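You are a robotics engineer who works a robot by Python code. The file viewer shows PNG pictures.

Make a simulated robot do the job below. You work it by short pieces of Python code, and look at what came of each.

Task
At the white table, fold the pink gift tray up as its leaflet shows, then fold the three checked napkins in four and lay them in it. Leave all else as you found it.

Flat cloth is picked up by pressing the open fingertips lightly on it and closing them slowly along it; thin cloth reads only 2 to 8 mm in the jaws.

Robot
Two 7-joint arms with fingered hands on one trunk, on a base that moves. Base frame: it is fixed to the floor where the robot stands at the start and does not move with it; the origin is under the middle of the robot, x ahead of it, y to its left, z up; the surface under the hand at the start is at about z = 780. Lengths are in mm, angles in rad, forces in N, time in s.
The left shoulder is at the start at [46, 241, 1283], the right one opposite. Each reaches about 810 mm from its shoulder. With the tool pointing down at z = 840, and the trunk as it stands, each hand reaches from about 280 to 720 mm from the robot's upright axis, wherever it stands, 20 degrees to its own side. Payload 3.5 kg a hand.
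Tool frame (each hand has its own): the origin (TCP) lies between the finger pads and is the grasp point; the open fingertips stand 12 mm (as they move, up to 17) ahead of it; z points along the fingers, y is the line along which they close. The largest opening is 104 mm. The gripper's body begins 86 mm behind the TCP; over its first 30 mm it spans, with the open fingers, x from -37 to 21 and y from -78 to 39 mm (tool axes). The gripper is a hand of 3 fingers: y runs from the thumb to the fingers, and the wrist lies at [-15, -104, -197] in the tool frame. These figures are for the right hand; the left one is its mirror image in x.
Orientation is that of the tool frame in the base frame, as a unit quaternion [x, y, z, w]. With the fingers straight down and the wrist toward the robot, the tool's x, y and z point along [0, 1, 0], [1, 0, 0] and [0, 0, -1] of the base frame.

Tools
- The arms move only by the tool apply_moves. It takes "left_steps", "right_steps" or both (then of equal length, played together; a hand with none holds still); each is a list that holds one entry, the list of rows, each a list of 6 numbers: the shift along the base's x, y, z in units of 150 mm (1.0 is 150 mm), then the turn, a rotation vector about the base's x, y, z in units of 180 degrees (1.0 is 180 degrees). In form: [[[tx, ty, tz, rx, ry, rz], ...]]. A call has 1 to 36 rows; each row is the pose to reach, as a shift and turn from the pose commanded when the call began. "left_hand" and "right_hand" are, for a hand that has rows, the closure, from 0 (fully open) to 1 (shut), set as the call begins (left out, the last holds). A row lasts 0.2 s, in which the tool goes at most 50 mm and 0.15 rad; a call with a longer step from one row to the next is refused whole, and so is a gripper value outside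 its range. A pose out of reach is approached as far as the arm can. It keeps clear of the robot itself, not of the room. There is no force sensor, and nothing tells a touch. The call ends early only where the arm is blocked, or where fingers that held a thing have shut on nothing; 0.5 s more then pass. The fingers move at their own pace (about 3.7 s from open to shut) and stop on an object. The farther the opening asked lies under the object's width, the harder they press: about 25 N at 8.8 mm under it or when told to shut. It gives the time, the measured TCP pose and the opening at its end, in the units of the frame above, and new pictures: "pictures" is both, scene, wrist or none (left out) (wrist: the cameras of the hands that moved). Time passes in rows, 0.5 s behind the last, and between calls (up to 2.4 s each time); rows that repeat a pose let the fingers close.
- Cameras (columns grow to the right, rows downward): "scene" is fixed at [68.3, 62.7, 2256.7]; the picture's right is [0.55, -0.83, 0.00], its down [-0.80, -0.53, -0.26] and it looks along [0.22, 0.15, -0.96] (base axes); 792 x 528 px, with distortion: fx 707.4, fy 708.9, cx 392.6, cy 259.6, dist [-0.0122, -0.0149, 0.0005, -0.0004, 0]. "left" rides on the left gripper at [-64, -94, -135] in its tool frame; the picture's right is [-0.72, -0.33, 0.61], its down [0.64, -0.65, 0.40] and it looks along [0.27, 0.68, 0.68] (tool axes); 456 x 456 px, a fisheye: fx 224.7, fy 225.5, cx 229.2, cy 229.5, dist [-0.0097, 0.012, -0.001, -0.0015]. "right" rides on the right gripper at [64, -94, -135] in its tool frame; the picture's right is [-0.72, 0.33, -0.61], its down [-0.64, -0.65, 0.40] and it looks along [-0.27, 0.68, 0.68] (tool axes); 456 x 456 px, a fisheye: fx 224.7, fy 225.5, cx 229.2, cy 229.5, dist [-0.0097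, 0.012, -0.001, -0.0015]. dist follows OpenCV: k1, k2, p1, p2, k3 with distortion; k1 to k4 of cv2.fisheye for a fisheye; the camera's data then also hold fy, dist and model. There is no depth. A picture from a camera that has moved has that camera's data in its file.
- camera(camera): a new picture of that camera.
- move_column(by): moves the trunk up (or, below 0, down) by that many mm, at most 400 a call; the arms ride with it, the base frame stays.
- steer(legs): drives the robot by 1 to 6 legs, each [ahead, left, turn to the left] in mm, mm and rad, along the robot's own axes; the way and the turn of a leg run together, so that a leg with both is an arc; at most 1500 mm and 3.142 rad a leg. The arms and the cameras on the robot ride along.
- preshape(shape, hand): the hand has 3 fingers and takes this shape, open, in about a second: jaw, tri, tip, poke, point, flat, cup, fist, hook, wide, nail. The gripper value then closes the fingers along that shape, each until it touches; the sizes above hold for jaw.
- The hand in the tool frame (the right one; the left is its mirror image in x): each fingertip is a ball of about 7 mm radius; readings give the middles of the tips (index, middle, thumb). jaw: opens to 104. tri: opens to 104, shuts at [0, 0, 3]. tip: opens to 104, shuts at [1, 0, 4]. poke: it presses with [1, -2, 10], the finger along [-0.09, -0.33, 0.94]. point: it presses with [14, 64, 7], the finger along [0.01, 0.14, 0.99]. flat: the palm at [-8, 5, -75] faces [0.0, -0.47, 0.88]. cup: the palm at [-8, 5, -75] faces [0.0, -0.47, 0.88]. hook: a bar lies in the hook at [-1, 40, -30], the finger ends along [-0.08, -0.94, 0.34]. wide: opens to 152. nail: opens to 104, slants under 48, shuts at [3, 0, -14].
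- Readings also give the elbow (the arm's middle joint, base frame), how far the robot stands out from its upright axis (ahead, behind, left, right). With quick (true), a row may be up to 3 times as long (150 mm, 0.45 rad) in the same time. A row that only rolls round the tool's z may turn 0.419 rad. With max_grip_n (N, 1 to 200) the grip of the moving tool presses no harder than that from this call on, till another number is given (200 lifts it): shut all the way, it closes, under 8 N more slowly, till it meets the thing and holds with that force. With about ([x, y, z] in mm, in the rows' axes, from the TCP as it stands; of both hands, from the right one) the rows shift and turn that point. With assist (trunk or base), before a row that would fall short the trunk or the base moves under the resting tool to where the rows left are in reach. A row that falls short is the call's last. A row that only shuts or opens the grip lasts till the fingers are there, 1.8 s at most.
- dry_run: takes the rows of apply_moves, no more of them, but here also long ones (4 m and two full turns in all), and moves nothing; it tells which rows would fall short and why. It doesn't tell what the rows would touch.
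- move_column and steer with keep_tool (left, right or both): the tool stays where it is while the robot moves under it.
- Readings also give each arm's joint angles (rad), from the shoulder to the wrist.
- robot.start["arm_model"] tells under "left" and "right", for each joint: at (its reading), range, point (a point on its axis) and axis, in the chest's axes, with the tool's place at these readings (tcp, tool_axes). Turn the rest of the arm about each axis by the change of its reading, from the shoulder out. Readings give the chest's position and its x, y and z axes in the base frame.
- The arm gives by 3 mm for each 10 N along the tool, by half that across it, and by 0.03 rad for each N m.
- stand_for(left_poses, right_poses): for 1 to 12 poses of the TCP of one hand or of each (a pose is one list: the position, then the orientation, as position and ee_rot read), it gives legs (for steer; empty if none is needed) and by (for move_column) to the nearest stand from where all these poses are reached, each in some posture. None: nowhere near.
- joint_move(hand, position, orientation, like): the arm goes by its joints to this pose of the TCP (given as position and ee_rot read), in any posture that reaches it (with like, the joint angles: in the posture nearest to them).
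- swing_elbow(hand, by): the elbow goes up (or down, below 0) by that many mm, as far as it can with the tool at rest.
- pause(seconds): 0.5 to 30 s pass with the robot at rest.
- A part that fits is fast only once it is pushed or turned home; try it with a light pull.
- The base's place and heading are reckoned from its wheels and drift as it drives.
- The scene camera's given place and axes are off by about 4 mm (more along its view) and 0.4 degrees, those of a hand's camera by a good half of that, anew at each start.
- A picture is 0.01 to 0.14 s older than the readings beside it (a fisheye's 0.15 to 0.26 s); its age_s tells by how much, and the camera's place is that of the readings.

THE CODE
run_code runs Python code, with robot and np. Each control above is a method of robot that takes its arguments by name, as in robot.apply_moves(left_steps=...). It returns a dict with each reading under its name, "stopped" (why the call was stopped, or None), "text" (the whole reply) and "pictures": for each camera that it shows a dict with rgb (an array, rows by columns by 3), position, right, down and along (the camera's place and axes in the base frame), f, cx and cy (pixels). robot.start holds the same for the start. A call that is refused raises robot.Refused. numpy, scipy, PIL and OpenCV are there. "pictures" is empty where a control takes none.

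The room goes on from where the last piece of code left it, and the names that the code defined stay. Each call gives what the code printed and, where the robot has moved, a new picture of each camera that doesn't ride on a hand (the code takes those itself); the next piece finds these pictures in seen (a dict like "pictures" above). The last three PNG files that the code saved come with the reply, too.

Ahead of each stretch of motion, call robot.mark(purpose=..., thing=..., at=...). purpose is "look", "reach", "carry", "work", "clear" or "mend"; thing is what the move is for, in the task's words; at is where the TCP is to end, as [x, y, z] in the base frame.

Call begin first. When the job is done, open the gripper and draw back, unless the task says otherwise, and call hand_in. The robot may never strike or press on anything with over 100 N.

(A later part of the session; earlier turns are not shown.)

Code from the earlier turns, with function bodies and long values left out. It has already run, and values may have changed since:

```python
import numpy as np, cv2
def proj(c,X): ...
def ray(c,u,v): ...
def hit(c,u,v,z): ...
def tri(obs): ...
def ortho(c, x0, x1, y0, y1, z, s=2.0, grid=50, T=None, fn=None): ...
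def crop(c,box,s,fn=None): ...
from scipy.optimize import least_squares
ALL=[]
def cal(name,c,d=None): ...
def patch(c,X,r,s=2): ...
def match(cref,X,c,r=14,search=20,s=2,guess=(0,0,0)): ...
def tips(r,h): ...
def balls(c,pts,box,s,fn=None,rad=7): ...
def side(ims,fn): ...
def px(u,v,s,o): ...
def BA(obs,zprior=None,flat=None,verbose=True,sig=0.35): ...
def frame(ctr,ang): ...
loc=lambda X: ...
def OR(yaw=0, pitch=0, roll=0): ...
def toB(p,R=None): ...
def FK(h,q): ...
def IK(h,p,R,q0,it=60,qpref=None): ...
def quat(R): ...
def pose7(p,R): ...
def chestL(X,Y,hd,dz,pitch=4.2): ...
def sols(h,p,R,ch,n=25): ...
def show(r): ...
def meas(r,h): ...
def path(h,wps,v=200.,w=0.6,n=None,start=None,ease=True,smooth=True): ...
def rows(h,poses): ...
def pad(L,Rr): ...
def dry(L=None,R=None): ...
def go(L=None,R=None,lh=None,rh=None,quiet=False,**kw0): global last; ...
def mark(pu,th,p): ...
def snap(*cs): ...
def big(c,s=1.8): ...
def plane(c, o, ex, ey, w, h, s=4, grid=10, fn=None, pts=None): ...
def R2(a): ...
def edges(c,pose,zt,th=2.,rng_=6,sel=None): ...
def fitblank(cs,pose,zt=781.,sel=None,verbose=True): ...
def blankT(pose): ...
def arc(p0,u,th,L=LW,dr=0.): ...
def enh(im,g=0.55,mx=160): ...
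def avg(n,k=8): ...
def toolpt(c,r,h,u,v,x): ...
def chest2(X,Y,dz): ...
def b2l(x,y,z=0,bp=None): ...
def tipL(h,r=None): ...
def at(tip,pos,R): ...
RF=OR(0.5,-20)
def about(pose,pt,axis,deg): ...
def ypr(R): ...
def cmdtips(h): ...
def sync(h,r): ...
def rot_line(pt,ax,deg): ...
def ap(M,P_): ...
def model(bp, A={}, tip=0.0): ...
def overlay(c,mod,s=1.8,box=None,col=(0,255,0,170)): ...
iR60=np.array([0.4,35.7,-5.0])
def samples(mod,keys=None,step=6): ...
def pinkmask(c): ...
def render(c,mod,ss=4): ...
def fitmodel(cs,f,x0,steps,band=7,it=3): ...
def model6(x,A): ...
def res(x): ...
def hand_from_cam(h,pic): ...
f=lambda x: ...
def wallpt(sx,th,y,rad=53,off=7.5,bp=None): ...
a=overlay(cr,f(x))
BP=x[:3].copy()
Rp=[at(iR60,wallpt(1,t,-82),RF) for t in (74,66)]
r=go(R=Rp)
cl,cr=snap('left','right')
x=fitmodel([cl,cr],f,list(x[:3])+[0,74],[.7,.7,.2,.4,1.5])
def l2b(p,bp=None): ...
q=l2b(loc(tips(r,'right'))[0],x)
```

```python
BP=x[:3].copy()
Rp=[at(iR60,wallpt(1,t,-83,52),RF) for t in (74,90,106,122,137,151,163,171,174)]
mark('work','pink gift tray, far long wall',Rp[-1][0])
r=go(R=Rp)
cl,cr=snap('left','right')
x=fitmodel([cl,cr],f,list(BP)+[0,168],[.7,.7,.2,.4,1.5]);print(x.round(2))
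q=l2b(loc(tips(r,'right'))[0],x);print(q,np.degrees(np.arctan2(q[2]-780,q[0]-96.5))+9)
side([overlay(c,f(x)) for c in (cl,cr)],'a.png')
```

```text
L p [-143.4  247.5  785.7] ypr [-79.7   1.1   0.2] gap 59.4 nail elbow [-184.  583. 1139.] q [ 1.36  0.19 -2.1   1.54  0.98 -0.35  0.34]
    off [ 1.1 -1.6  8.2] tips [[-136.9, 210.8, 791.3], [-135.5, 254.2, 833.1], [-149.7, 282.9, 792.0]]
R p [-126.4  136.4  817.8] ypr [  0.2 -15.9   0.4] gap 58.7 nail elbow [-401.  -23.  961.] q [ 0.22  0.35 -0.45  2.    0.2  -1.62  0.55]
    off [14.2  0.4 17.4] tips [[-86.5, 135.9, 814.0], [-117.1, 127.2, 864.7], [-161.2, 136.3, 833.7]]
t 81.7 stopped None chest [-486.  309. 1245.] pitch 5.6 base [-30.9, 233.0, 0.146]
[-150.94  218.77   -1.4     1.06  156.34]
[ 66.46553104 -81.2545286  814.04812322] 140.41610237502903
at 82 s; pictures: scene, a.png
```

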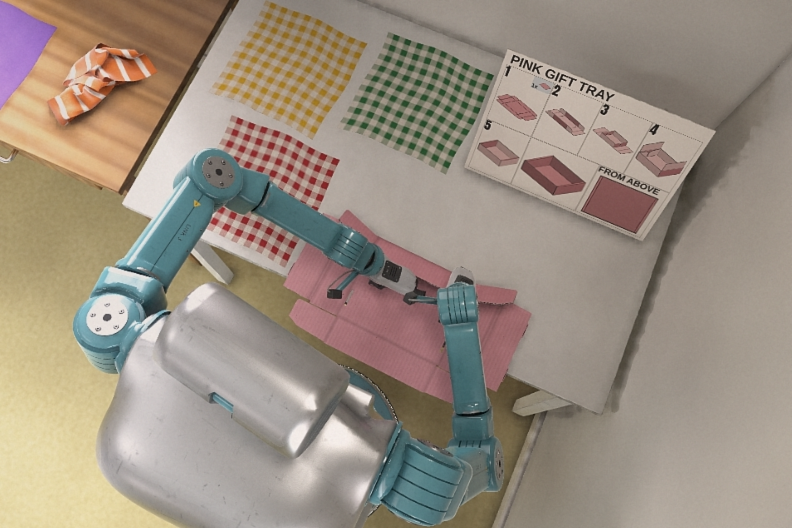

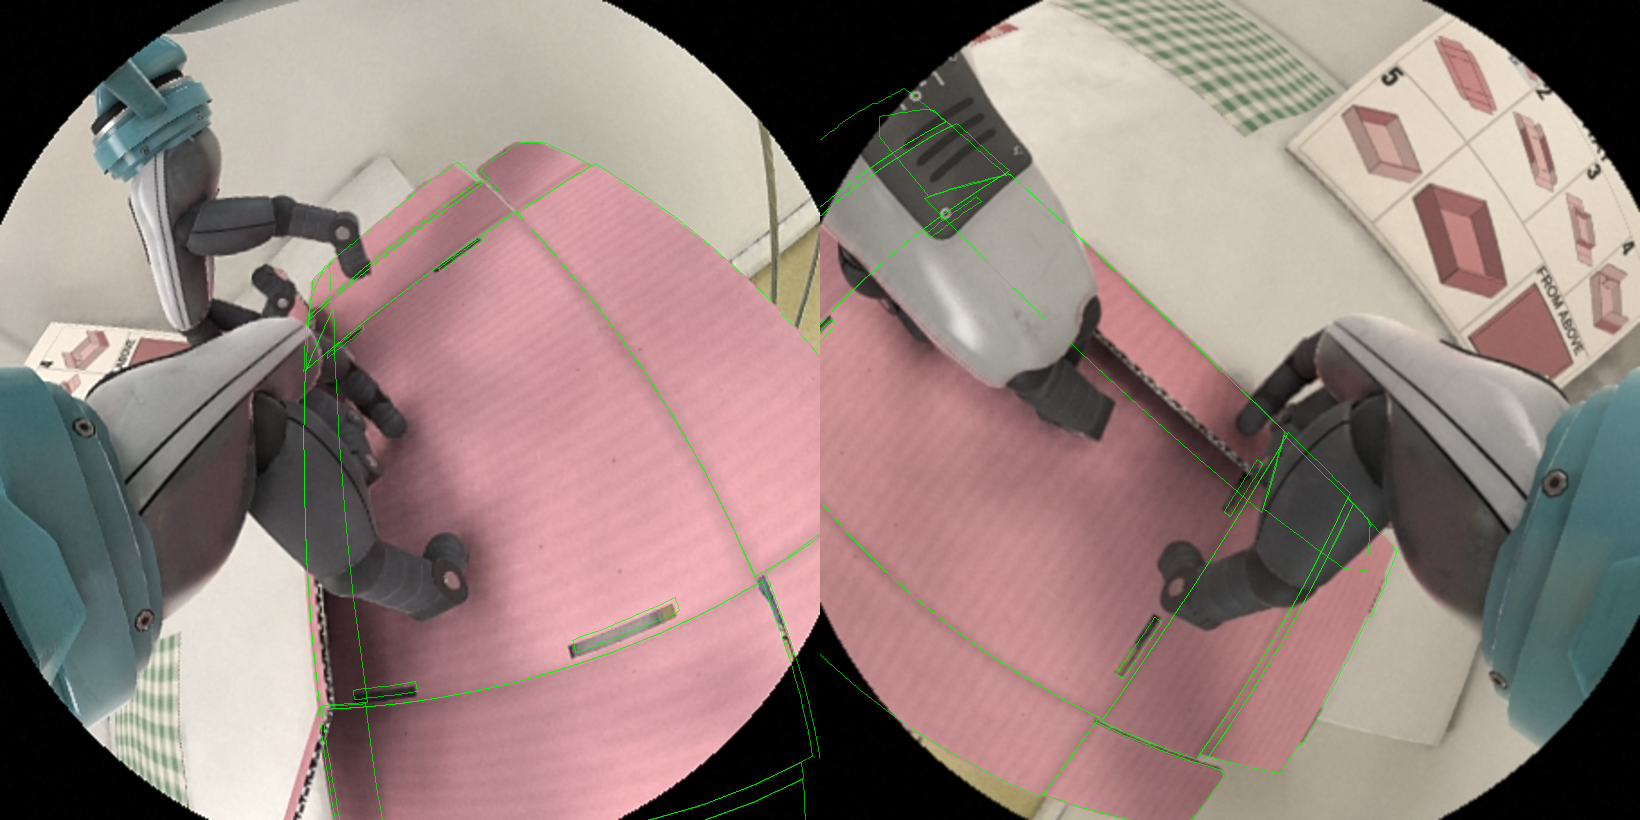

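```python
Rp=[at(iR60,wallpt(1,t,-83,52),RF) for t in (140,126,110,94,80,70)]
mark('work','pink gift tray, far long wall',Rp[-1][0])
r=go(R=Rp)
cl,cr=snap('left','right')
x=fitmodel([cl,cr],f,list(BP)+[0,74],[.7,.7,.2,.4,1.5]);print(x.round(2))
q=l2b(loc(tips(r,'right'))[0],x);print(q,np.degrees(np.arctan2(q[2]-780,q[0]-96.5))+8)
side([overlay(c,f(x)) for c in (cl,cr)],'a.png')
```

```text
L p [-143.6  247.1  785.7] ypr [-79.9   0.8   0.2] gap 59.4 nail elbow [-184.  583. 1140.] q [ 1.37  0.19 -2.1   1.54  0.99 -0.35  0.34]
    off [ 0.9 -2.   8.2] tips [[-137.1, 210.3, 791.2], [-135.7, 253.6, 833.2], [-149.8, 283.4, 792.3]]
R p [-64.4 134.3 834.3] ypr [  0.4 -20.2  -0.1] gap 59.9 nail elbow [-334.   -2.  978.] q [ 0.46  0.28 -0.44  1.74  0.28 -1.68  0.47]
    off [ 0.4 -0.4  0.5] tips [[-27.8, 134.9, 826.6], [-51.5, 125.5, 880.4], [-97.9, 134.1, 852.8]]
t 83.3 stopped None chest [-486.  308. 1245.] pitch 5.6 base [-31.0, 233.0, 0.146]
[-150.73  220.83   -1.56    0.45   75.64]
[125.25110079 -82.60052417 826.61034528] 66.33207623451696
at 83 s; pictures: scene, a.png
```

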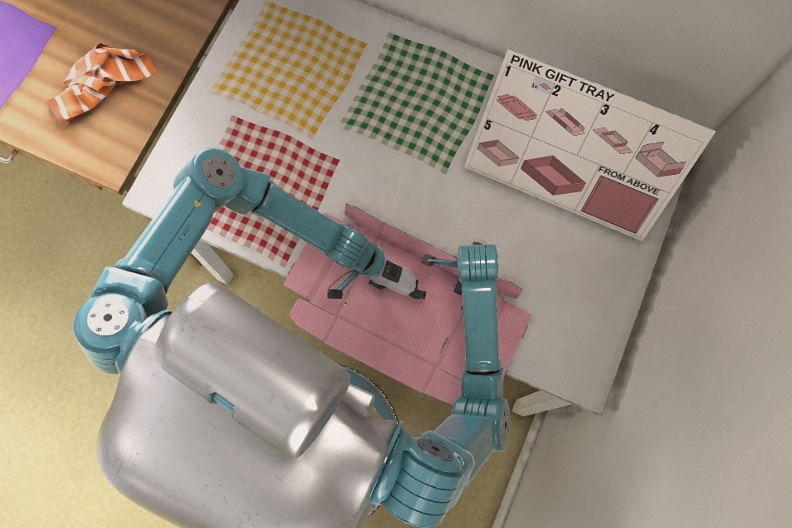

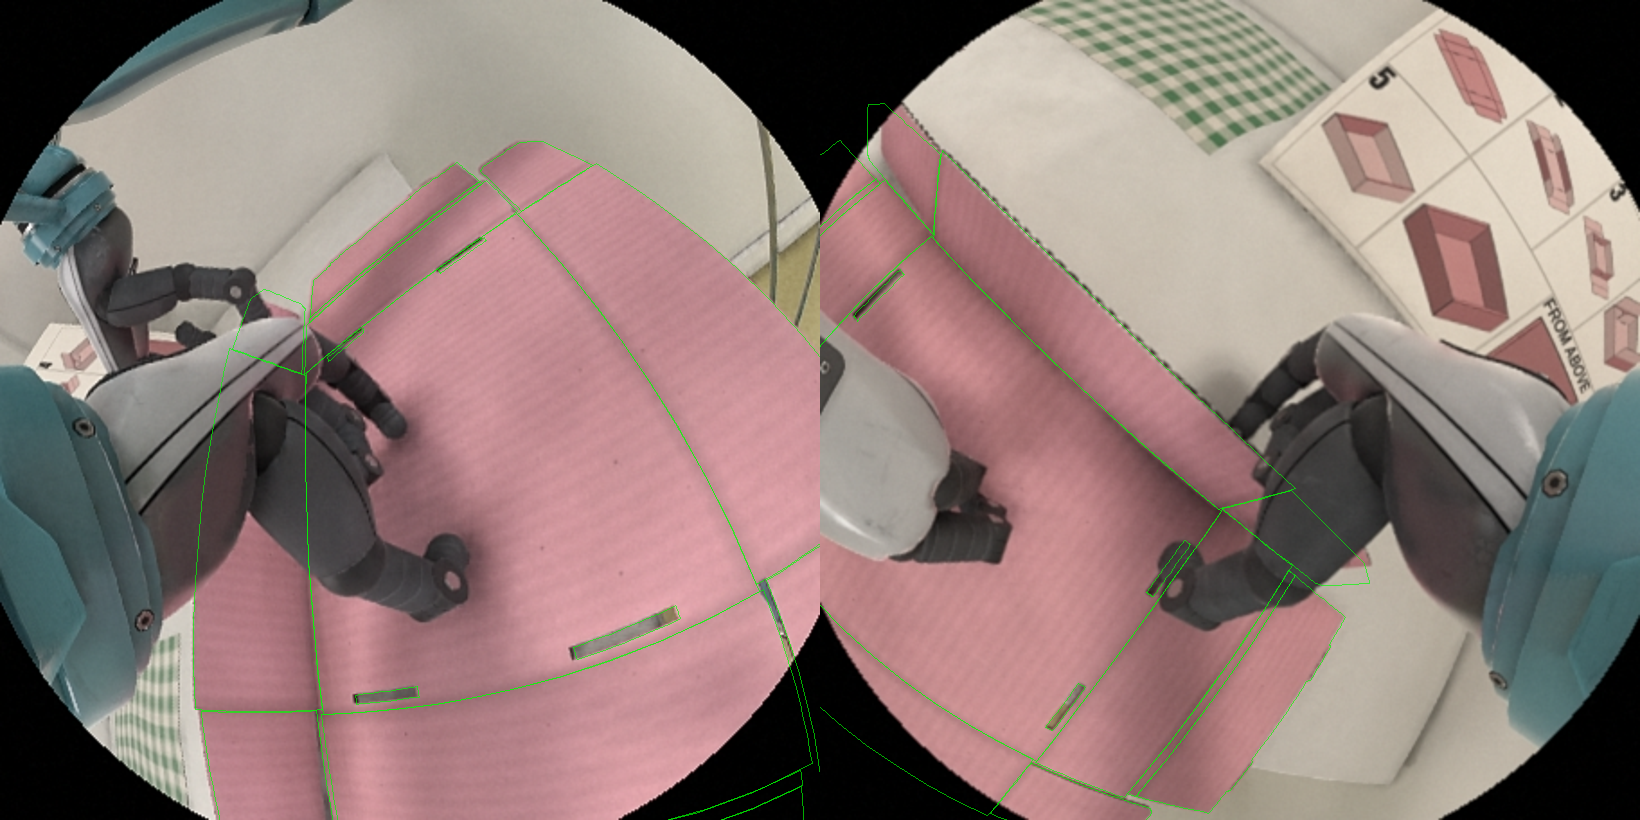

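```python
BP=x[:3].copy()
tR60=np.array([0.1,-37.9,-5.8])
RN=OR(-1.5,22)
Rp=path('right',[at(iR60,b2l(131,-84,850),RF),at(iR60,b2l(95,-88,868),OR(-1,-15)),at(tR60,b2l(-120,-90,825),OR(-1.5,12)),at(tR60,b2l(-176,-85,785),RN),at(tR60,b2l(-174,-83,765),RN)],v=170,w=.55)
R2p=path('right',[at(tR60,b2l(-148,-83,765),RN)],start=Rp[-1],v=70)
R3p=[at(tR60,wallpt(-1,t,-83,52,9.2),RN) for t in (-2,6,16,28,42,56,70,84,98,112,124,134,139)]
print(len(Rp))
dry(None,Rp+R2p+R3p)
```

```text
10
DRY: every row is in reach
at 83 s; pictures: scene
```

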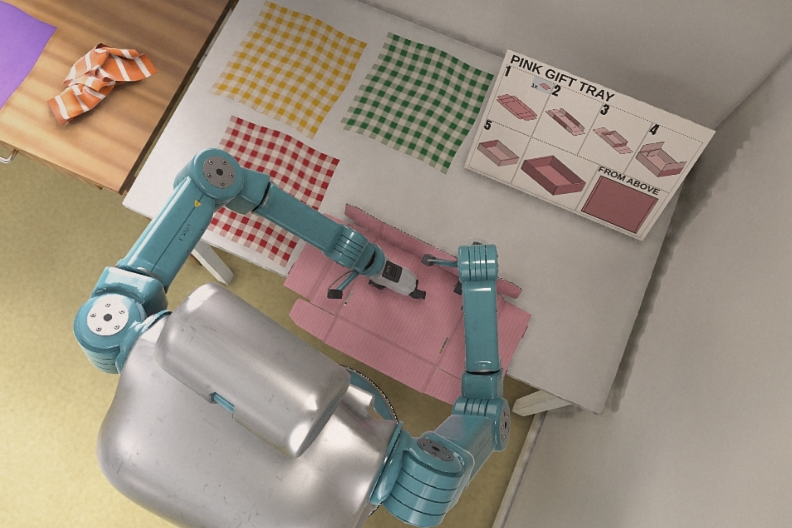

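```python
Rp=path('right',[at(iR60,b2l(131,-84,850),RF),at(iR60,b2l(95,-88,868),OR(-1,-15)),at(tR60,b2l(-120,-90,825),OR(-1.5,12)),at(tR60,b2l(-178,-85,790),RN),at(tR60,b2l(-176,-83,767),RN),at(tR60,b2l(-168,-83,765),RN),at(tR60,b2l(-148,-83,765),RN)],n=18,v=170,w=.55)
for p,R in Rp: print(l2b(p+R@iR60).round(0),l2b(p+R@tR60).round(0))
mark('reach','pink gift tray, near long wall',Rp[-1][0])
r=go(R=Rp)
cl,cr=snap('left','right')
x=fitmodel([cl,cr],f,list(BP)+[0,75],[.7,.7,.2,.4,1.5]);print(x.round(2))
side([overlay(c,f(x)) for c in (cl,cr)],'a.png')
```

```text
[129. -83. 837.] [ 60. -86. 863.]
[130. -84. 853.] [ 61. -87. 878.]
[113. -87. 864.] [ 43. -88. 886.]
[ 92. -88. 868.] [ 21. -89. 887.]
[ 74. -89. 869.] [  2. -89. 883.]
[ 55. -89. 867.] [-18. -90. 877.]
[ 36. -89. 864.] [-37. -90. 869.]
[ 18. -89. 859.] [-56. -90. 860.]
[ -1. -90. 853.] [-75. -90. 850.]
[-20. -90. 848.] [-94. -90. 840.]
[-39. -90. 842.] [-112.  -90.  829.]
[-59. -89. 837.] [-131.  -90.  820.]
[-83. -88. 831.] [-153.  -88.  811.]
[-102.  -86.  825.] [-172.  -87.  801.]
[-109.  -84.  814.] [-178.  -85.  788.]
[-108.  -83.  794.] [-176.  -83.  767.]
[-89. -83. 792.] [-158.  -83.  765.]
[-79. -83. 792.] [-148.  -83.  765.]
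L p [-143.3  247.1  785.6] ypr [-79.7   0.8   0.2] gap 59.2 nail elbow [-184.  583. 1140.] q [ 1.37  0.19 -2.1   1.54  0.99 -0.35  0.34]
    off [ 1.1 -2.   8.1] tips [[-136.8, 210.4, 791.1], [-135.5, 253.6, 833.1], [-149.6, 283.5, 792.2]]
R p [-264.1  140.5  773.5] ypr [-1.5 21.9 -0.3] gap 60.1 nail elbow [-627.  -47. 1016.] q [-0.61  0.44 -0.58  2.13 -1.14 -0.75  1.36]
    off [-0.4 -0.3 -0.3] tips [[-231.7, 140.0, 792.3], [-285.7, 132.3, 816.4], [-301.4, 141.5, 764.8]]
t 87.4 stopped None chest [-486.  308. 1245.] pitch 5.6 base [-31.0, 233.0, 0.146]
[-150.32  219.51   -1.36    0.38   67.06]
at 87 s; pictures: scene, a.png
```

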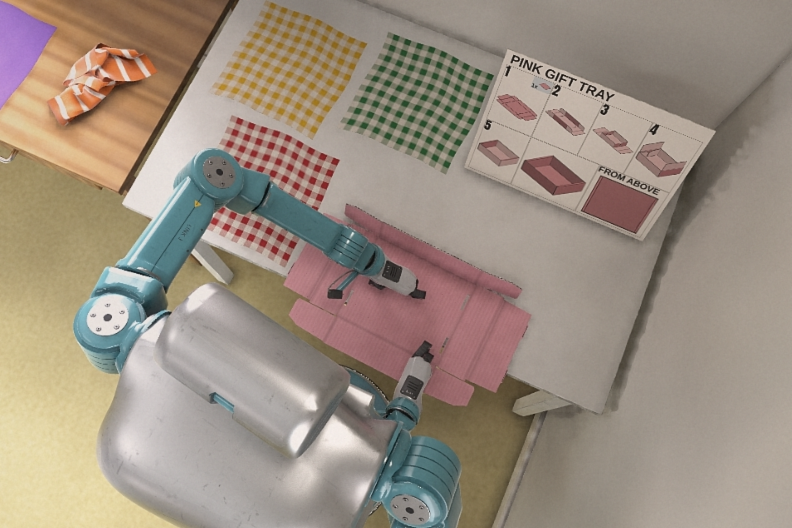

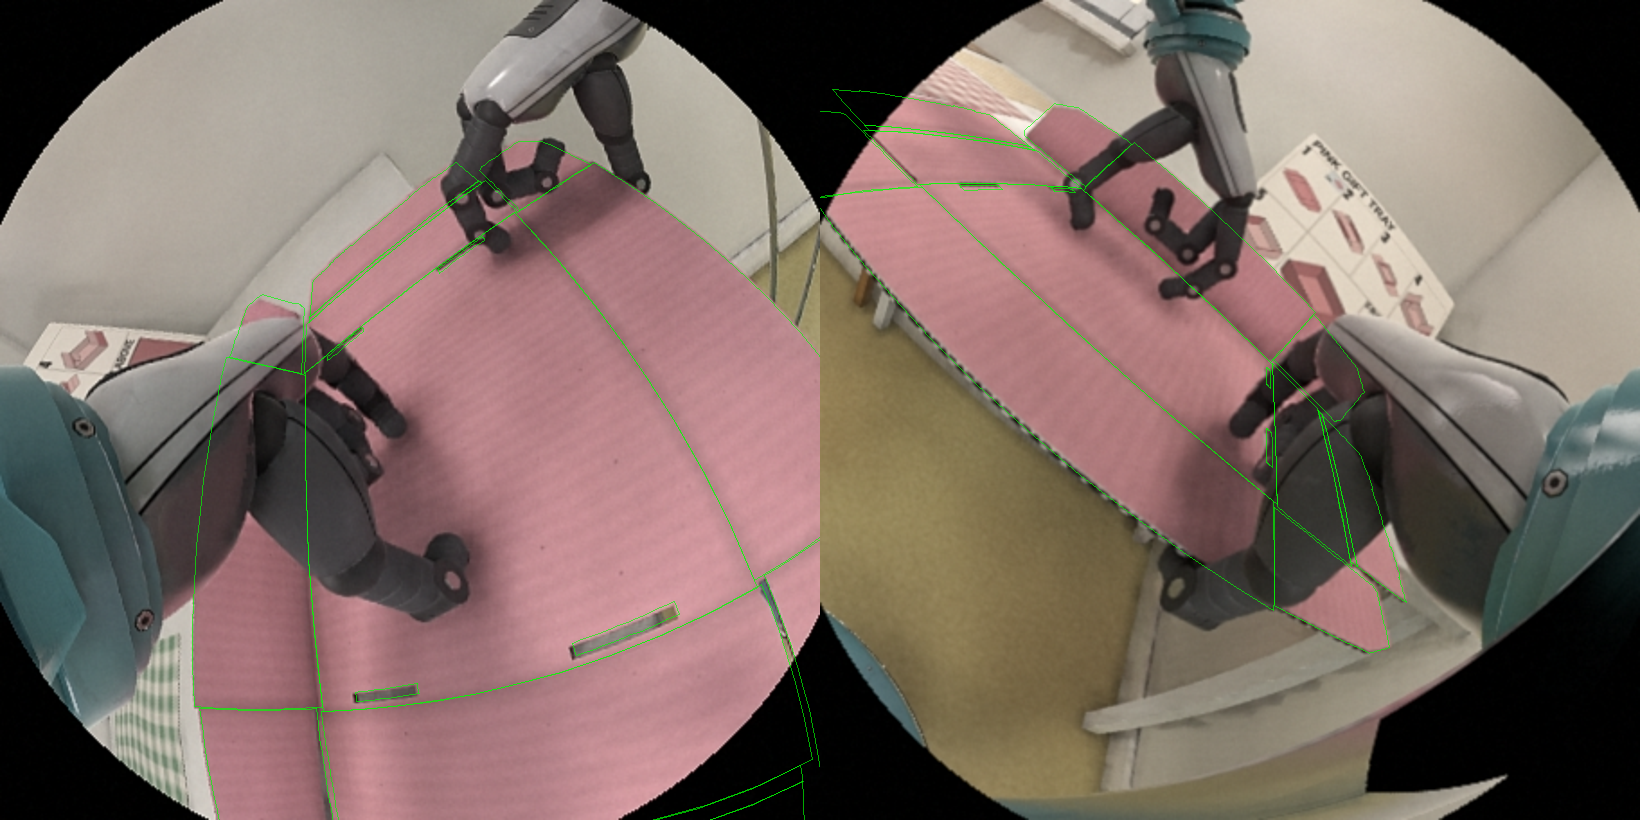

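```python
BP=x[:3].copy()
print([(i,ALL[i][0]) for i in range(len(ALL)-6,len(ALL))])
cs=snap('scene')
g=lambda x:model(x[:3],{'F':x[3],'FL':x[4],'FR':x[5]})
for c in (cal(*ALL[-5]),cal(*ALL[-4]),cl,cr,cs): print(fitmodel([c],g,list(BP)+[70,0,0],[.7,.7,.2,1.5,2,2]).round(1))
m=model(BP,{'F':67})
overlay(cs,m,4.5,(270,180,560,420)).save('a.png')
side([overlay(cal(*ALL[-5]),m,4,(80,140,220,440)),overlay(cl,m,4,(80,140,220,440))],'b.png')
```

```text
[(55, 'left'), (56, 'right'), (57, 'left'), (58, 'right'), (59, 'left'), (60, 'right')]
[-150.7  219.8   -1.5   63.    46.9   -5.6]
[-149.9  219.9   -1.8   76.9   -4.6   -7.4]
[-150.7  219.6   -1.6   63.3   47.9   -4. ]
[-149.5  218.8   -1.6   77.7   -5.1   28.3]
[-154.2  220.4   -1.8   71.1   -5.6   -6.2]
at 87 s; pictures: a.png, b.png
```

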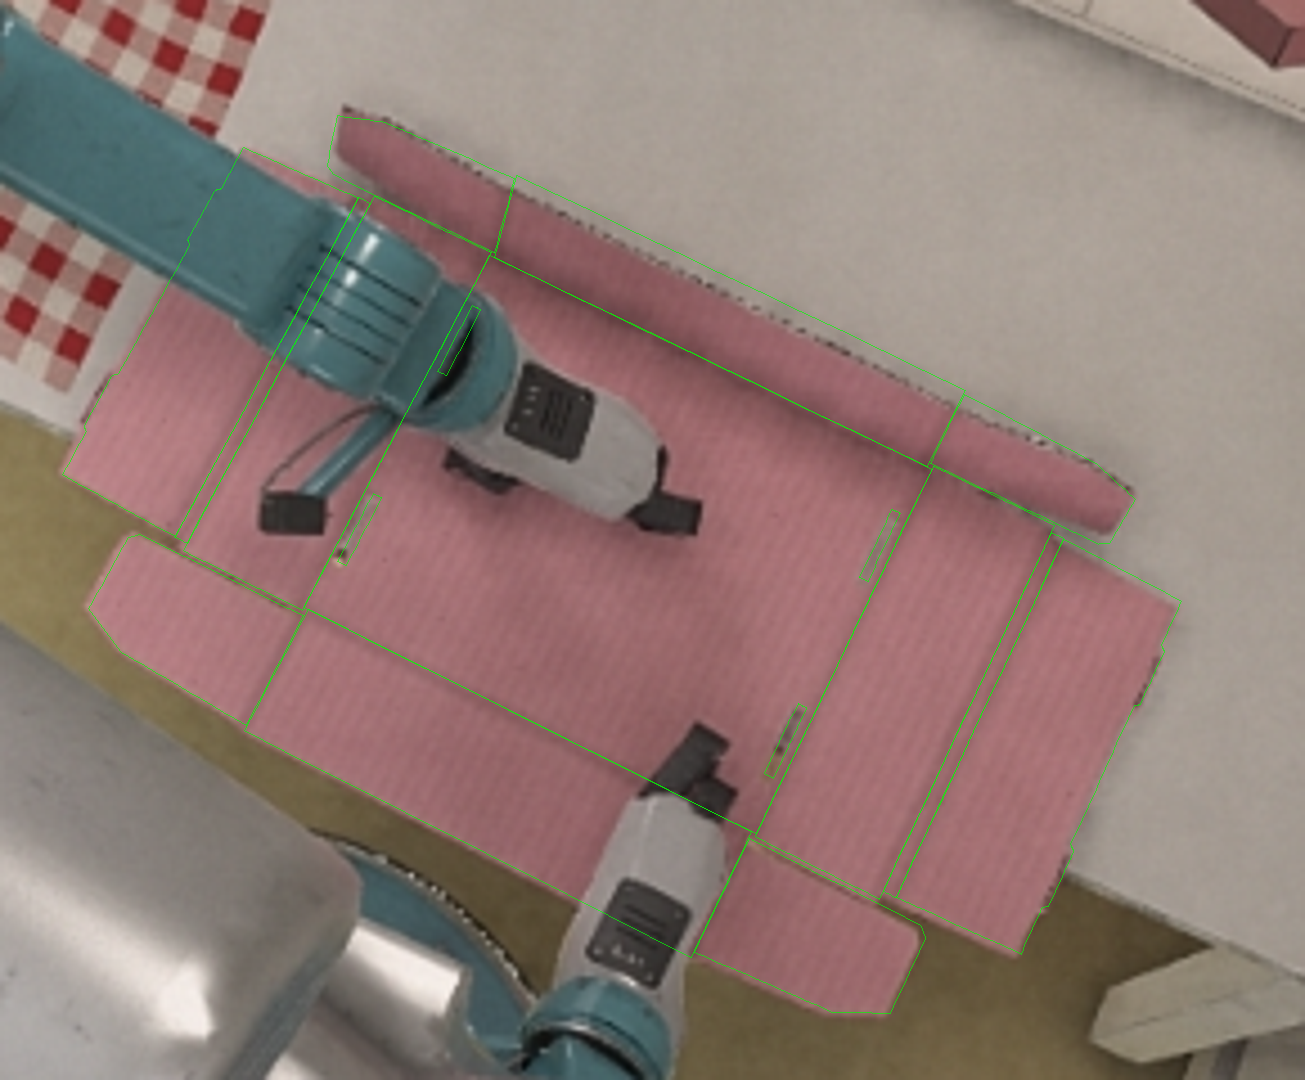

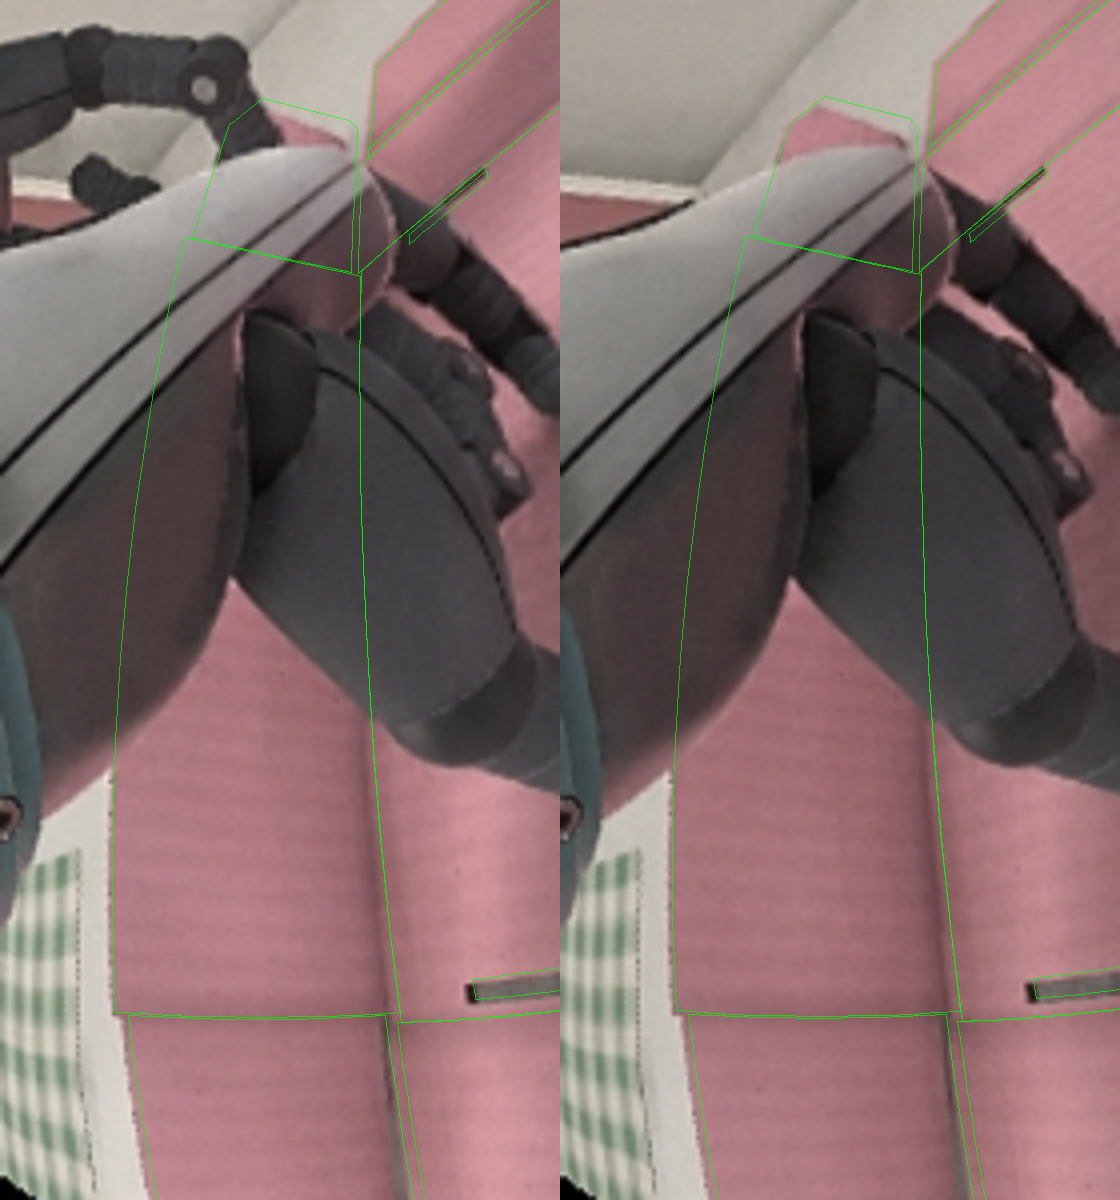

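```python
BP=np.array([-150.2,219.6,-1.55])
R3p=[at(tR60,wallpt(-1,t,-83,52,9.2),RN) for t in (-1,6,16,28,42,56,70,84,98,112,124,133,138)]
mark('work','pink gift tray, near long wall',R3p[-1][0])
r=go(R=R3p)
cl,cr=snap('left','right')
q=l2b(loc(tips(r,'right'))[2]);print(q,np.degrees(np.arctan2(q[2]-780,-q[0]-96.5))+10)
g=lambda x:model(x[:3],{'F':76,'FL':-7,'FR':-7,'N':x[3],'NL':x[4],'NR':x[5]})
x=fitmodel([cl,cr],g,list(BP)+[132,-10,-10],[.7,.7,.2,1.5,2,2]);print(x.round(1))
side([overlay(c,g(x)) for c in (cl,cr)],'a.png')
```

```text
L p [-140.2  246.9  785.2] ypr [-79.6   1.1   0.5] gap 58.4 nail elbow [-184.  583. 1139.] q [ 1.37  0.19 -2.1   1.54  0.98 -0.35  0.34]
    off [ 4.2 -2.2  7.7] tips [[-133.2, 210.2, 791.3], [-132.7, 253.6, 832.7], [-145.6, 283.5, 793.1]]
R p [-180.1  137.4  832.1] ypr [-1.5 22.  -0.2] gap 59.6 nail elbow [-561.  -57.  984.] q [-0.35  0.48 -0.56  2.28 -0.7  -0.95  1.  ]
    off [-0.9  0.1  1.6] tips [[-147.8, 136.9, 850.9], [-201.7, 129.2, 874.9], [-216.5, 138.6, 824.5]]
t 90.5 stopped None chest [-485.  308. 1244.] pitch 5.6 base [-31.0, 232.9, 0.146]
[-64.0371954  -82.75729725 824.53593893] 136.08877688680187
[-144.7  222.3    1.3  118.2   -2.9    3.2]
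at 90 s; pictures: scene, a.png
```

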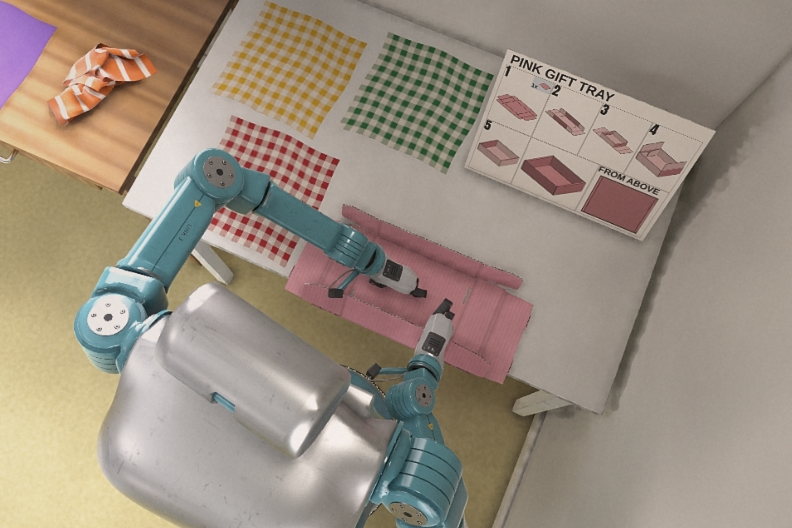

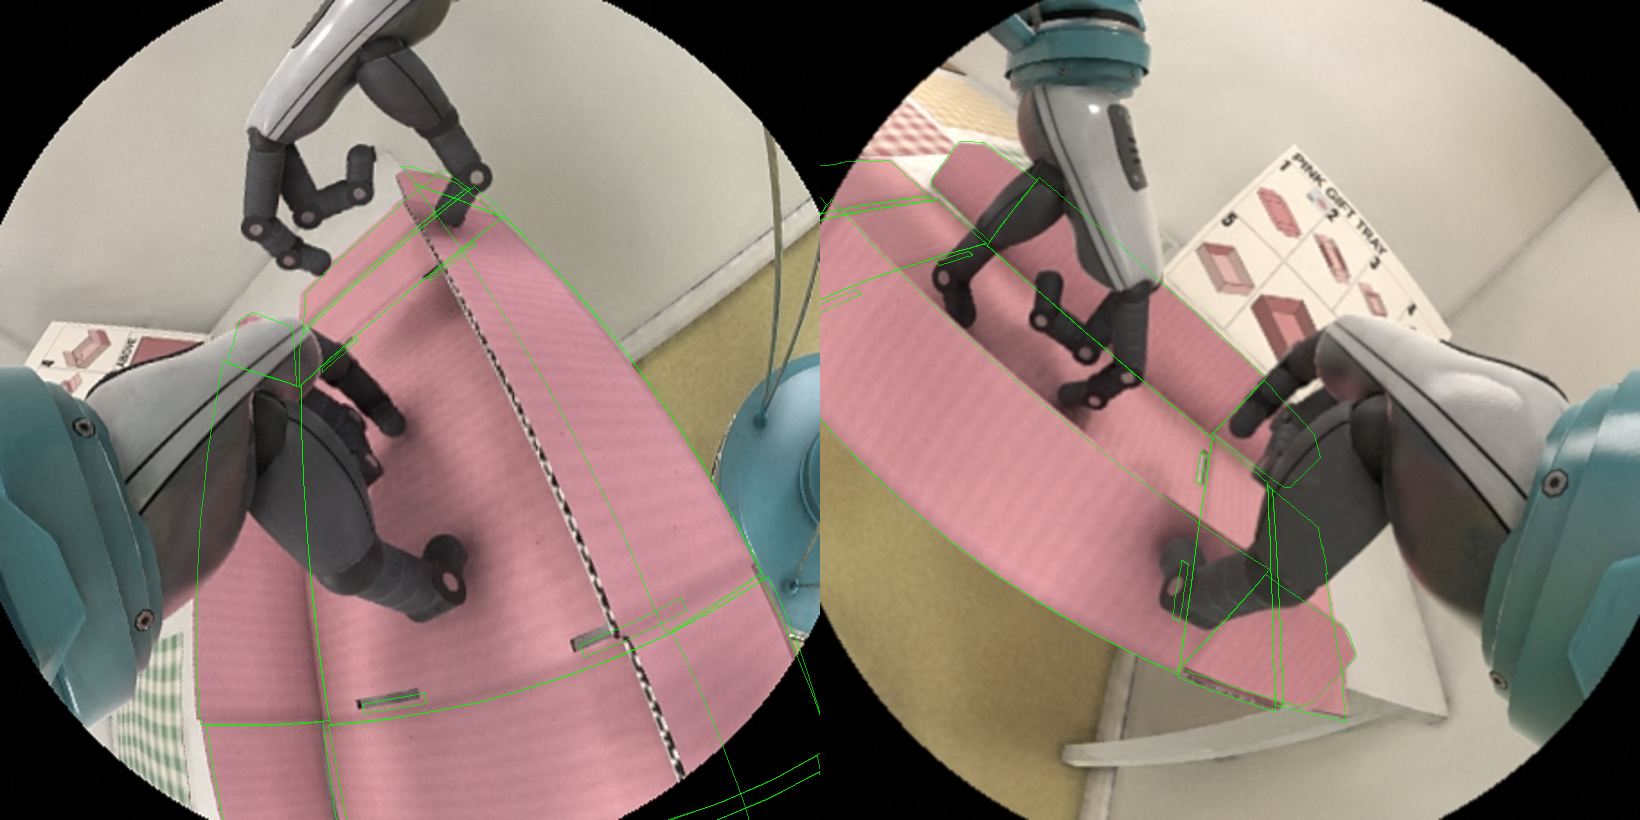

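```python
def fitpts(pk,f,x0,prior=None):
    # pk: (camera, pixel in picture scaled by s, s, function model->3D point)
    def res(x):
        m=f(x);r=np.concatenate([proj(c,toB(g_(m)))-(np.array(uv)/s-.5) for c,uv,s,g_ in pk])
        if prior is not None: r=np.r_[r,(x-np.array(x0))/prior]
        return r
    s=least_squares(res,x0);print(s.x.round(1),'rms',np.sqrt(np.mean(s.fun**2)).round(2));return s.x
sl=lambda k,e:(lambda m:m[k][[0,3] if e==0 else [1,2]].mean(0))
pk=[(cl,(620,637),1.8,lambda m:m['N'][1]),(cl,(445,275),1.8,lambda m:m['N'][2]),(cl,(359,705),1.8,sl('slot11',1)),(cl,(419,694),1.8,sl('slot11',0)),(cl,(574,646),1.8,sl('slot-11',0)),(cl,(425,277),1.8,sl('slot-1-1',0)),(cr,(1182-820,672),1.8,lambda m:m['N'][3])]
x=fitpts(pk,lambda x:model(x[:3],{'F':76,'N':x[3]}),[-145,221,1,127])
```

```text
[-143.8  218.7    1.7  202.6] rms 3.68
at 90 s; pictures: none, as the robot has not moved
```

```python
BP=np.array([-144.7,221.5,1.3])
for t in (122,128,134):
    m=model(BP,{'F':76,'N':t});print(t,((proj(cl,toB(m['N'][[1,2]]))+.5)*1.8).round(0).tolist())
q=l2b(loc(tips(r,'right'))[2]);print(q,np.degrees(np.arctan2(q[2]-780,-q[0]-96.5))+10.5)
```

```text
122 [[648.0, 637.0], [412.0, 191.0]]
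128 [[626.0, 646.0], [409.0, 201.0]]
134 [[608.0, 653.0], [407.0, 211.0]]
[-73.61448636 -81.24565032 824.53593893] 127.69709948273704
at 90 s; pictures: none, as the robot has not moved
```

```python
R3p=[at(tR60,wallpt(-1,t,-81,52,9.2),RN) for t in (134,139)]
mark('work','pink gift tray, near long wall',R3p[-1][0])
r=go(R=R3p)
cl,cr=snap('left','right')
x=fitmodel([cl,cr],g,list(BP)+[132,-3,-3],[.7,.7,.2,1.5,2,2]);print(x.round(1))
q=l2b(loc(tips(r,'right'))[2],x);print(q,np.degrees(np.arctan2(q[2]-780,-q[0]-96.5))+10.5)
x[3]=135
side([overlay(c,g(x)) for c in (cl,cr)],'a.png')
```

```text
L p [-140.3  247.1  785.3] ypr [-79.6   1.2   0.4] gap 58.7 nail elbow [-184.  583. 1139.] q [ 1.37  0.19 -2.1   1.54  0.98 -0.35  0.34]
    off [ 4.2 -2.   7.8] tips [[-133.2, 210.4, 791.5], [-132.6, 253.9, 832.8], [-146.6, 283.7, 792.3]]
R p [-170.   138.3  832.3] ypr [-1.4 21.8 -0.2] gap 60.1 nail elbow [-551.  -56.  980.] q [-0.32  0.47 -0.56  2.26 -0.66 -0.96  0.98]
    off [-1.2  0.3  2.4] tips [[-137.7, 137.9, 851.0], [-191.6, 130.1, 875.2], [-207.6, 139.2, 823.3]]
t 91.2 stopped None chest [-486.  308. 1244.] pitch 5.6 base [-31.0, 233.0, 0.146]
[-144.   221.2    1.8  135.2   -3.    -0.8]
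[-66.09211737 -79.99414154 823.32607189] 135.56263590390103
at 91 s; pictures: scene, a.png
```

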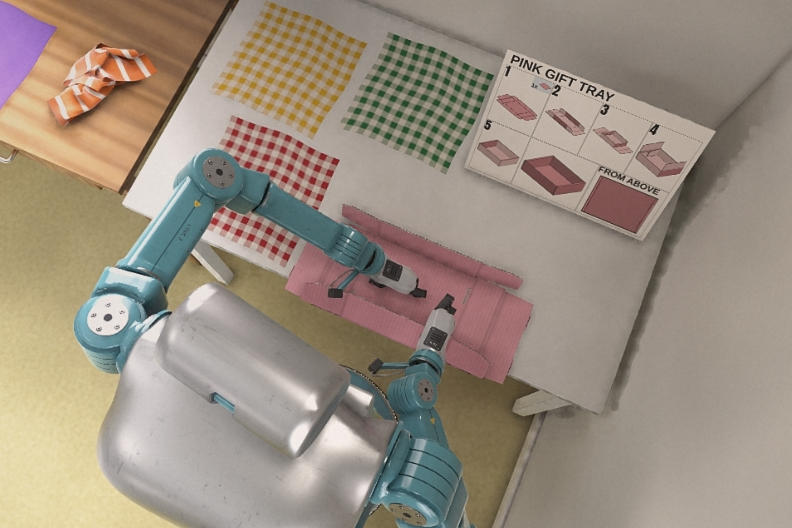

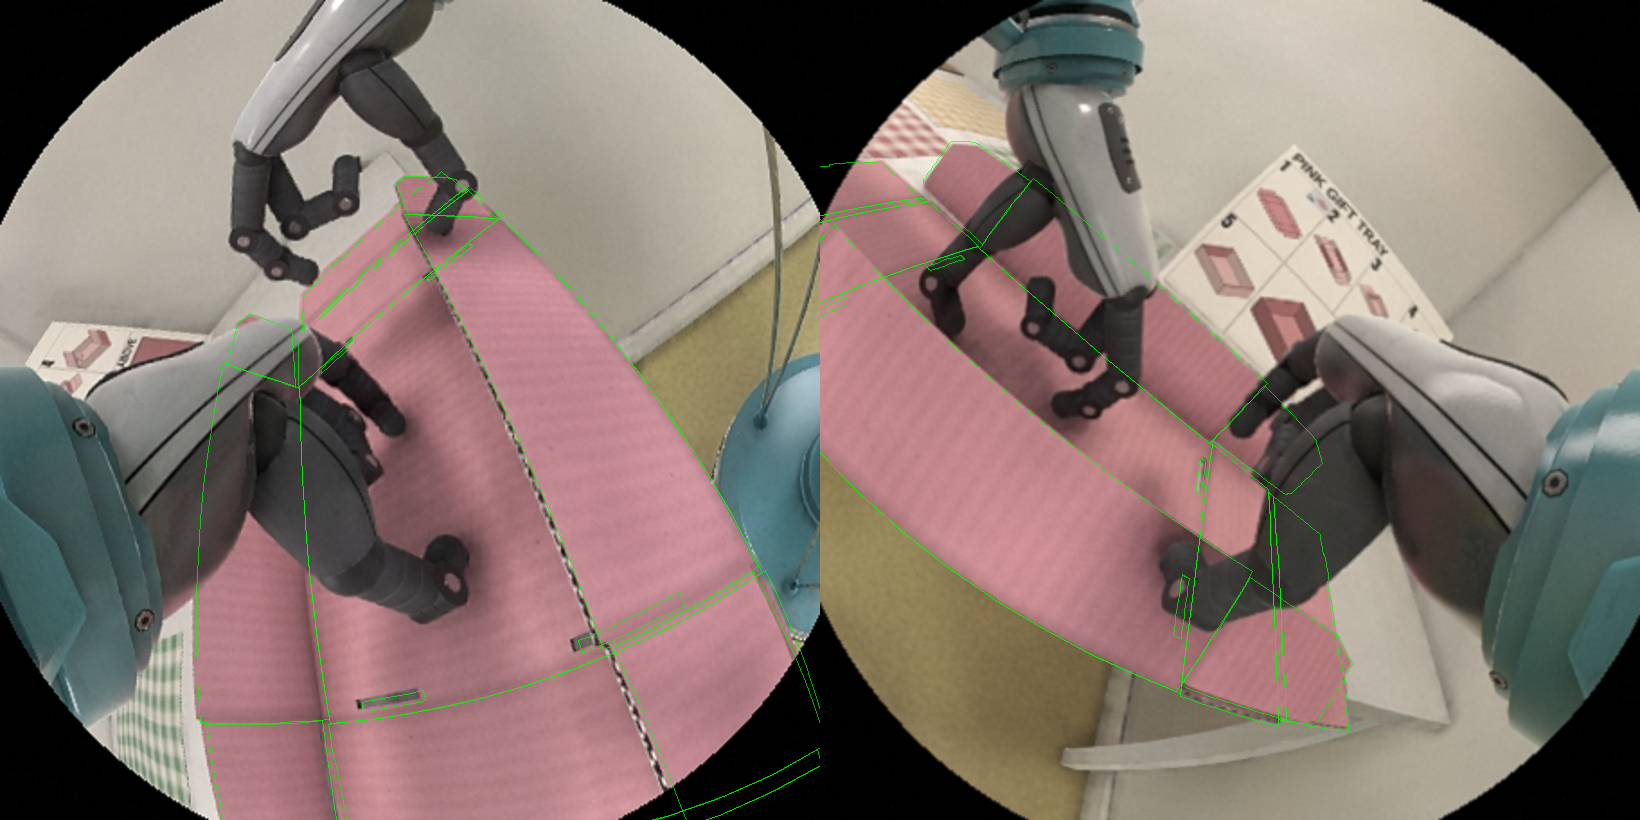

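```python
BP=x[:3].copy()
def earframe(sx,sy,th,ph,bp=None):
    bp=BP if bp is None else bp
    M0=np.eye(4);M0[:2,:2]=R2(bp[2]);M0[:3,3]=[bp[0],bp[1],780]
    M=M0@rot_line([96.5*sx,0,0],[0,-sx,0],th)@rot_line([0,115*sy,0],[sy,0,0],ph)
    return ap(M,[96.5*sx,115*sy,0]),M[:3,:3]@[0,sy,0],M[:3,:3]@[sx,0,0],M[:3,2]   # origin, along, up, inward normal
def finger_pts(which,h):
    # (centre relative to the ball in the tool frame, radius) at opening 60
    if which=='thumb': return [((0,0,0),8.2),((5,-15,-15),7.5),((-5,-15,-15),7.5)]
    return [((0,0,0),6.6),((3,15.5,-8.5),6.2),((-3,15.5,-8.5),6.2),((3,18,-18),6.5),((-3,18,-18),6.5)]
def earpose(h,which,sx,sy,th,ph,R,s=68,rr=40,gap=0.):
    o,a,u_,n=earframe(sx,sy,th,ph)
    d=max((R@np.array(c))@n+rad for c,rad in finger_pts(which,h))+1+gap
    s2=s+14*np.clip((ph-75)/35,0,1)
    return at(tR60 if which=='thumb' else iR60,o+a*s2+u_*rr-n*d,R)
R1=[at(tR60,wallpt(-1,t,-81,52,9.2),RN) for t in (145,145,134,116,98,80,66)]
R2p=path('right',[at(tR60,wallpt(-1,62,-130,50,9.2),RN),earpose('right','thumb',-1,-1,74,-5,RN,gap=7)],start=R1[-1],v=170)
if dry(None,R1+R2p):
    mark('work','pink gift tray, near long wall',R1[-1][0])
    go(R=R1,quiet=True)
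    mark('reach','pink gift tray, near right ear',R2p[-1][0])
    r=go(R=R2p)
    cl,cr,cs=snap('left','right','scene')
    g=lambda x:model(x[:3],{'F':76,'FL':-7,'FR':-7,'N':x[3],'NL':x[4],'NR':x[5]})
    x=fitmodel([cl,cr,cs],g,list(BP)+[76,-3,-3],[.7,.7,.2,1.5,2,2]);print(x.round(1))
    side([overlay(c,g(x)) for c in (cl,cr)],'a.png')
```

```text
DRY: every row is in reach
L p [-140.6  247.7  784.9] ypr [-79.5   1.6   0.3] gap 58.2 nail elbow [-185.  585. 1137.] q [ 1.36  0.2  -2.1   1.54  0.97 -0.35  0.34]
    off [ 3.8 -1.4  7.4] tips [[-134.2, 212.0, 790.8], [-133.0, 254.8, 832.3], [-147.3, 283.2, 791.9]]
R p [-229.2   34.5  821.1] ypr [-1.5 22.  -0.2] gap 60.1 nail elbow [-604. -136. 1069.] q [-0.72  0.76 -0.27  2.31 -0.78 -0.71  1.36]
    off [ 0.6 -0.4 -0.1] tips [[-196.9, 34.0, 839.9], [-250.9, 26.3, 863.9], [-266.8, 35.4, 812.0]]
t 94.5 stopped None chest [-485.  309. 1244.] pitch 5.7 base [-31.0, 233.0, 0.146]
[-142.4  221.1    2.3   70.9   -0.6    0.9]
at 94 s; pictures: scene, a.png
```

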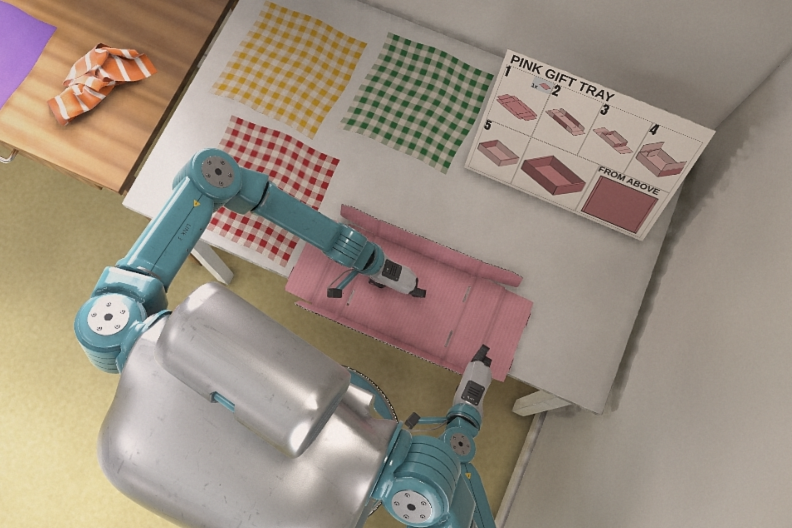

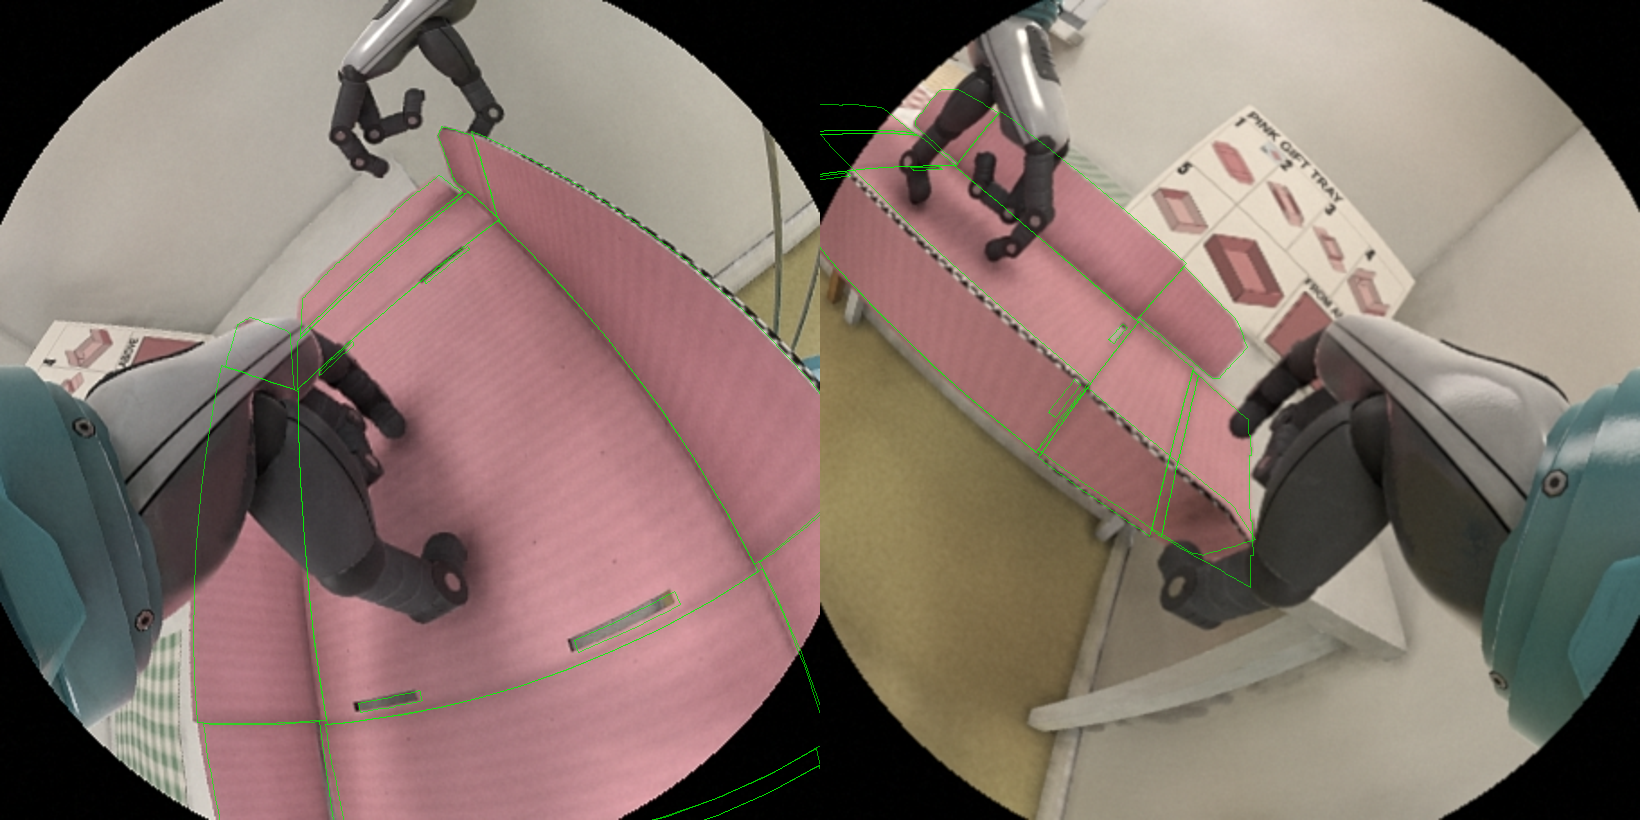

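```python
BP=x[:3].copy()
thw=lambda th0,ph: th0+9*np.cos(np.radians(ph))*min(1,max(ph,0)/15)
Rp=[earpose('right','thumb',-1,-1,thw(71,ph),ph,RN) for ph in (0,10,25,42,60,78,96,112,126,136)]
for p,R in Rp: print(l2b(p+R@tR60).round(0),l2b(p+R@iR60).round(0))
if dry(None,Rp):
    mark('work','pink gift tray, near right ear',Rp[-1][0])
    r=go(R=Rp)
    cl,cr,cs=snap('left','right','scene')
    g=lambda x:model(x[:3],{'F':76,'FL':-7,'FR':-7,'N':x[3],'NL':0,'NR':x[4]})
    x=fitmodel([cl,cr,cs],g,list(BP)+[66,132],[.7,.7,.2,1.5,2]);print(x.round(1))
    side([overlay(c,g(x)) for c in (cl,cr)],'a.png')
```

```text
[-118. -183.  815.] [ -50. -187.  842.]
[-103. -184.  820.] [ -34. -188.  846.]
[ -84. -181.  823.] [ -16. -185.  850.]
[ -67. -172.  827.] [   1. -176.  854.]
[ -54. -157.  832.] [  14. -161.  859.]
[ -46. -140.  837.] [  23. -145.  864.]
[ -37. -123.  844.] [  31. -127.  871.]
[ -35. -103.  849.] [  34. -107.  876.]
[-41. -84. 849.] [ 28. -89. 876.]
[-48. -72. 848.] [ 21. -76. 874.]
DRY: every row is in reach
L p [-141.   246.4  786. ] ypr [-80.    0.4   0.5] gap 58.9 nail elbow [-183.  580. 1141.] q [ 1.38  0.18 -2.11  1.54  1.   -0.36  0.34]
    off [ 3.5 -2.7  8.5] tips [[-134.8, 210.6, 791.2], [-133.3, 252.5, 833.5], [-146.9, 283.2, 791.9]]
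R p [-149.8  146.1  857. ] ypr [-1.4 22.  -0. ] gap 59.6 nail elbow [-513.  -65.  975.] q [-0.18  0.51 -0.65  2.31 -0.59 -1.1   0.98]
    off [-0.2 -0.4  0.5] tips [[-117.6, 145.6, 875.8], [-171.5, 137.7, 899.8], [-186.6, 148.1, 849.7]]
t 97.0 stopped None chest [-485.  308. 1244.] pitch 5.6 base [-31.0, 232.9, 0.146]
[-142.4  221.2    2.3   70.8  133.5]
at 97 s; pictures: scene, a.png
```

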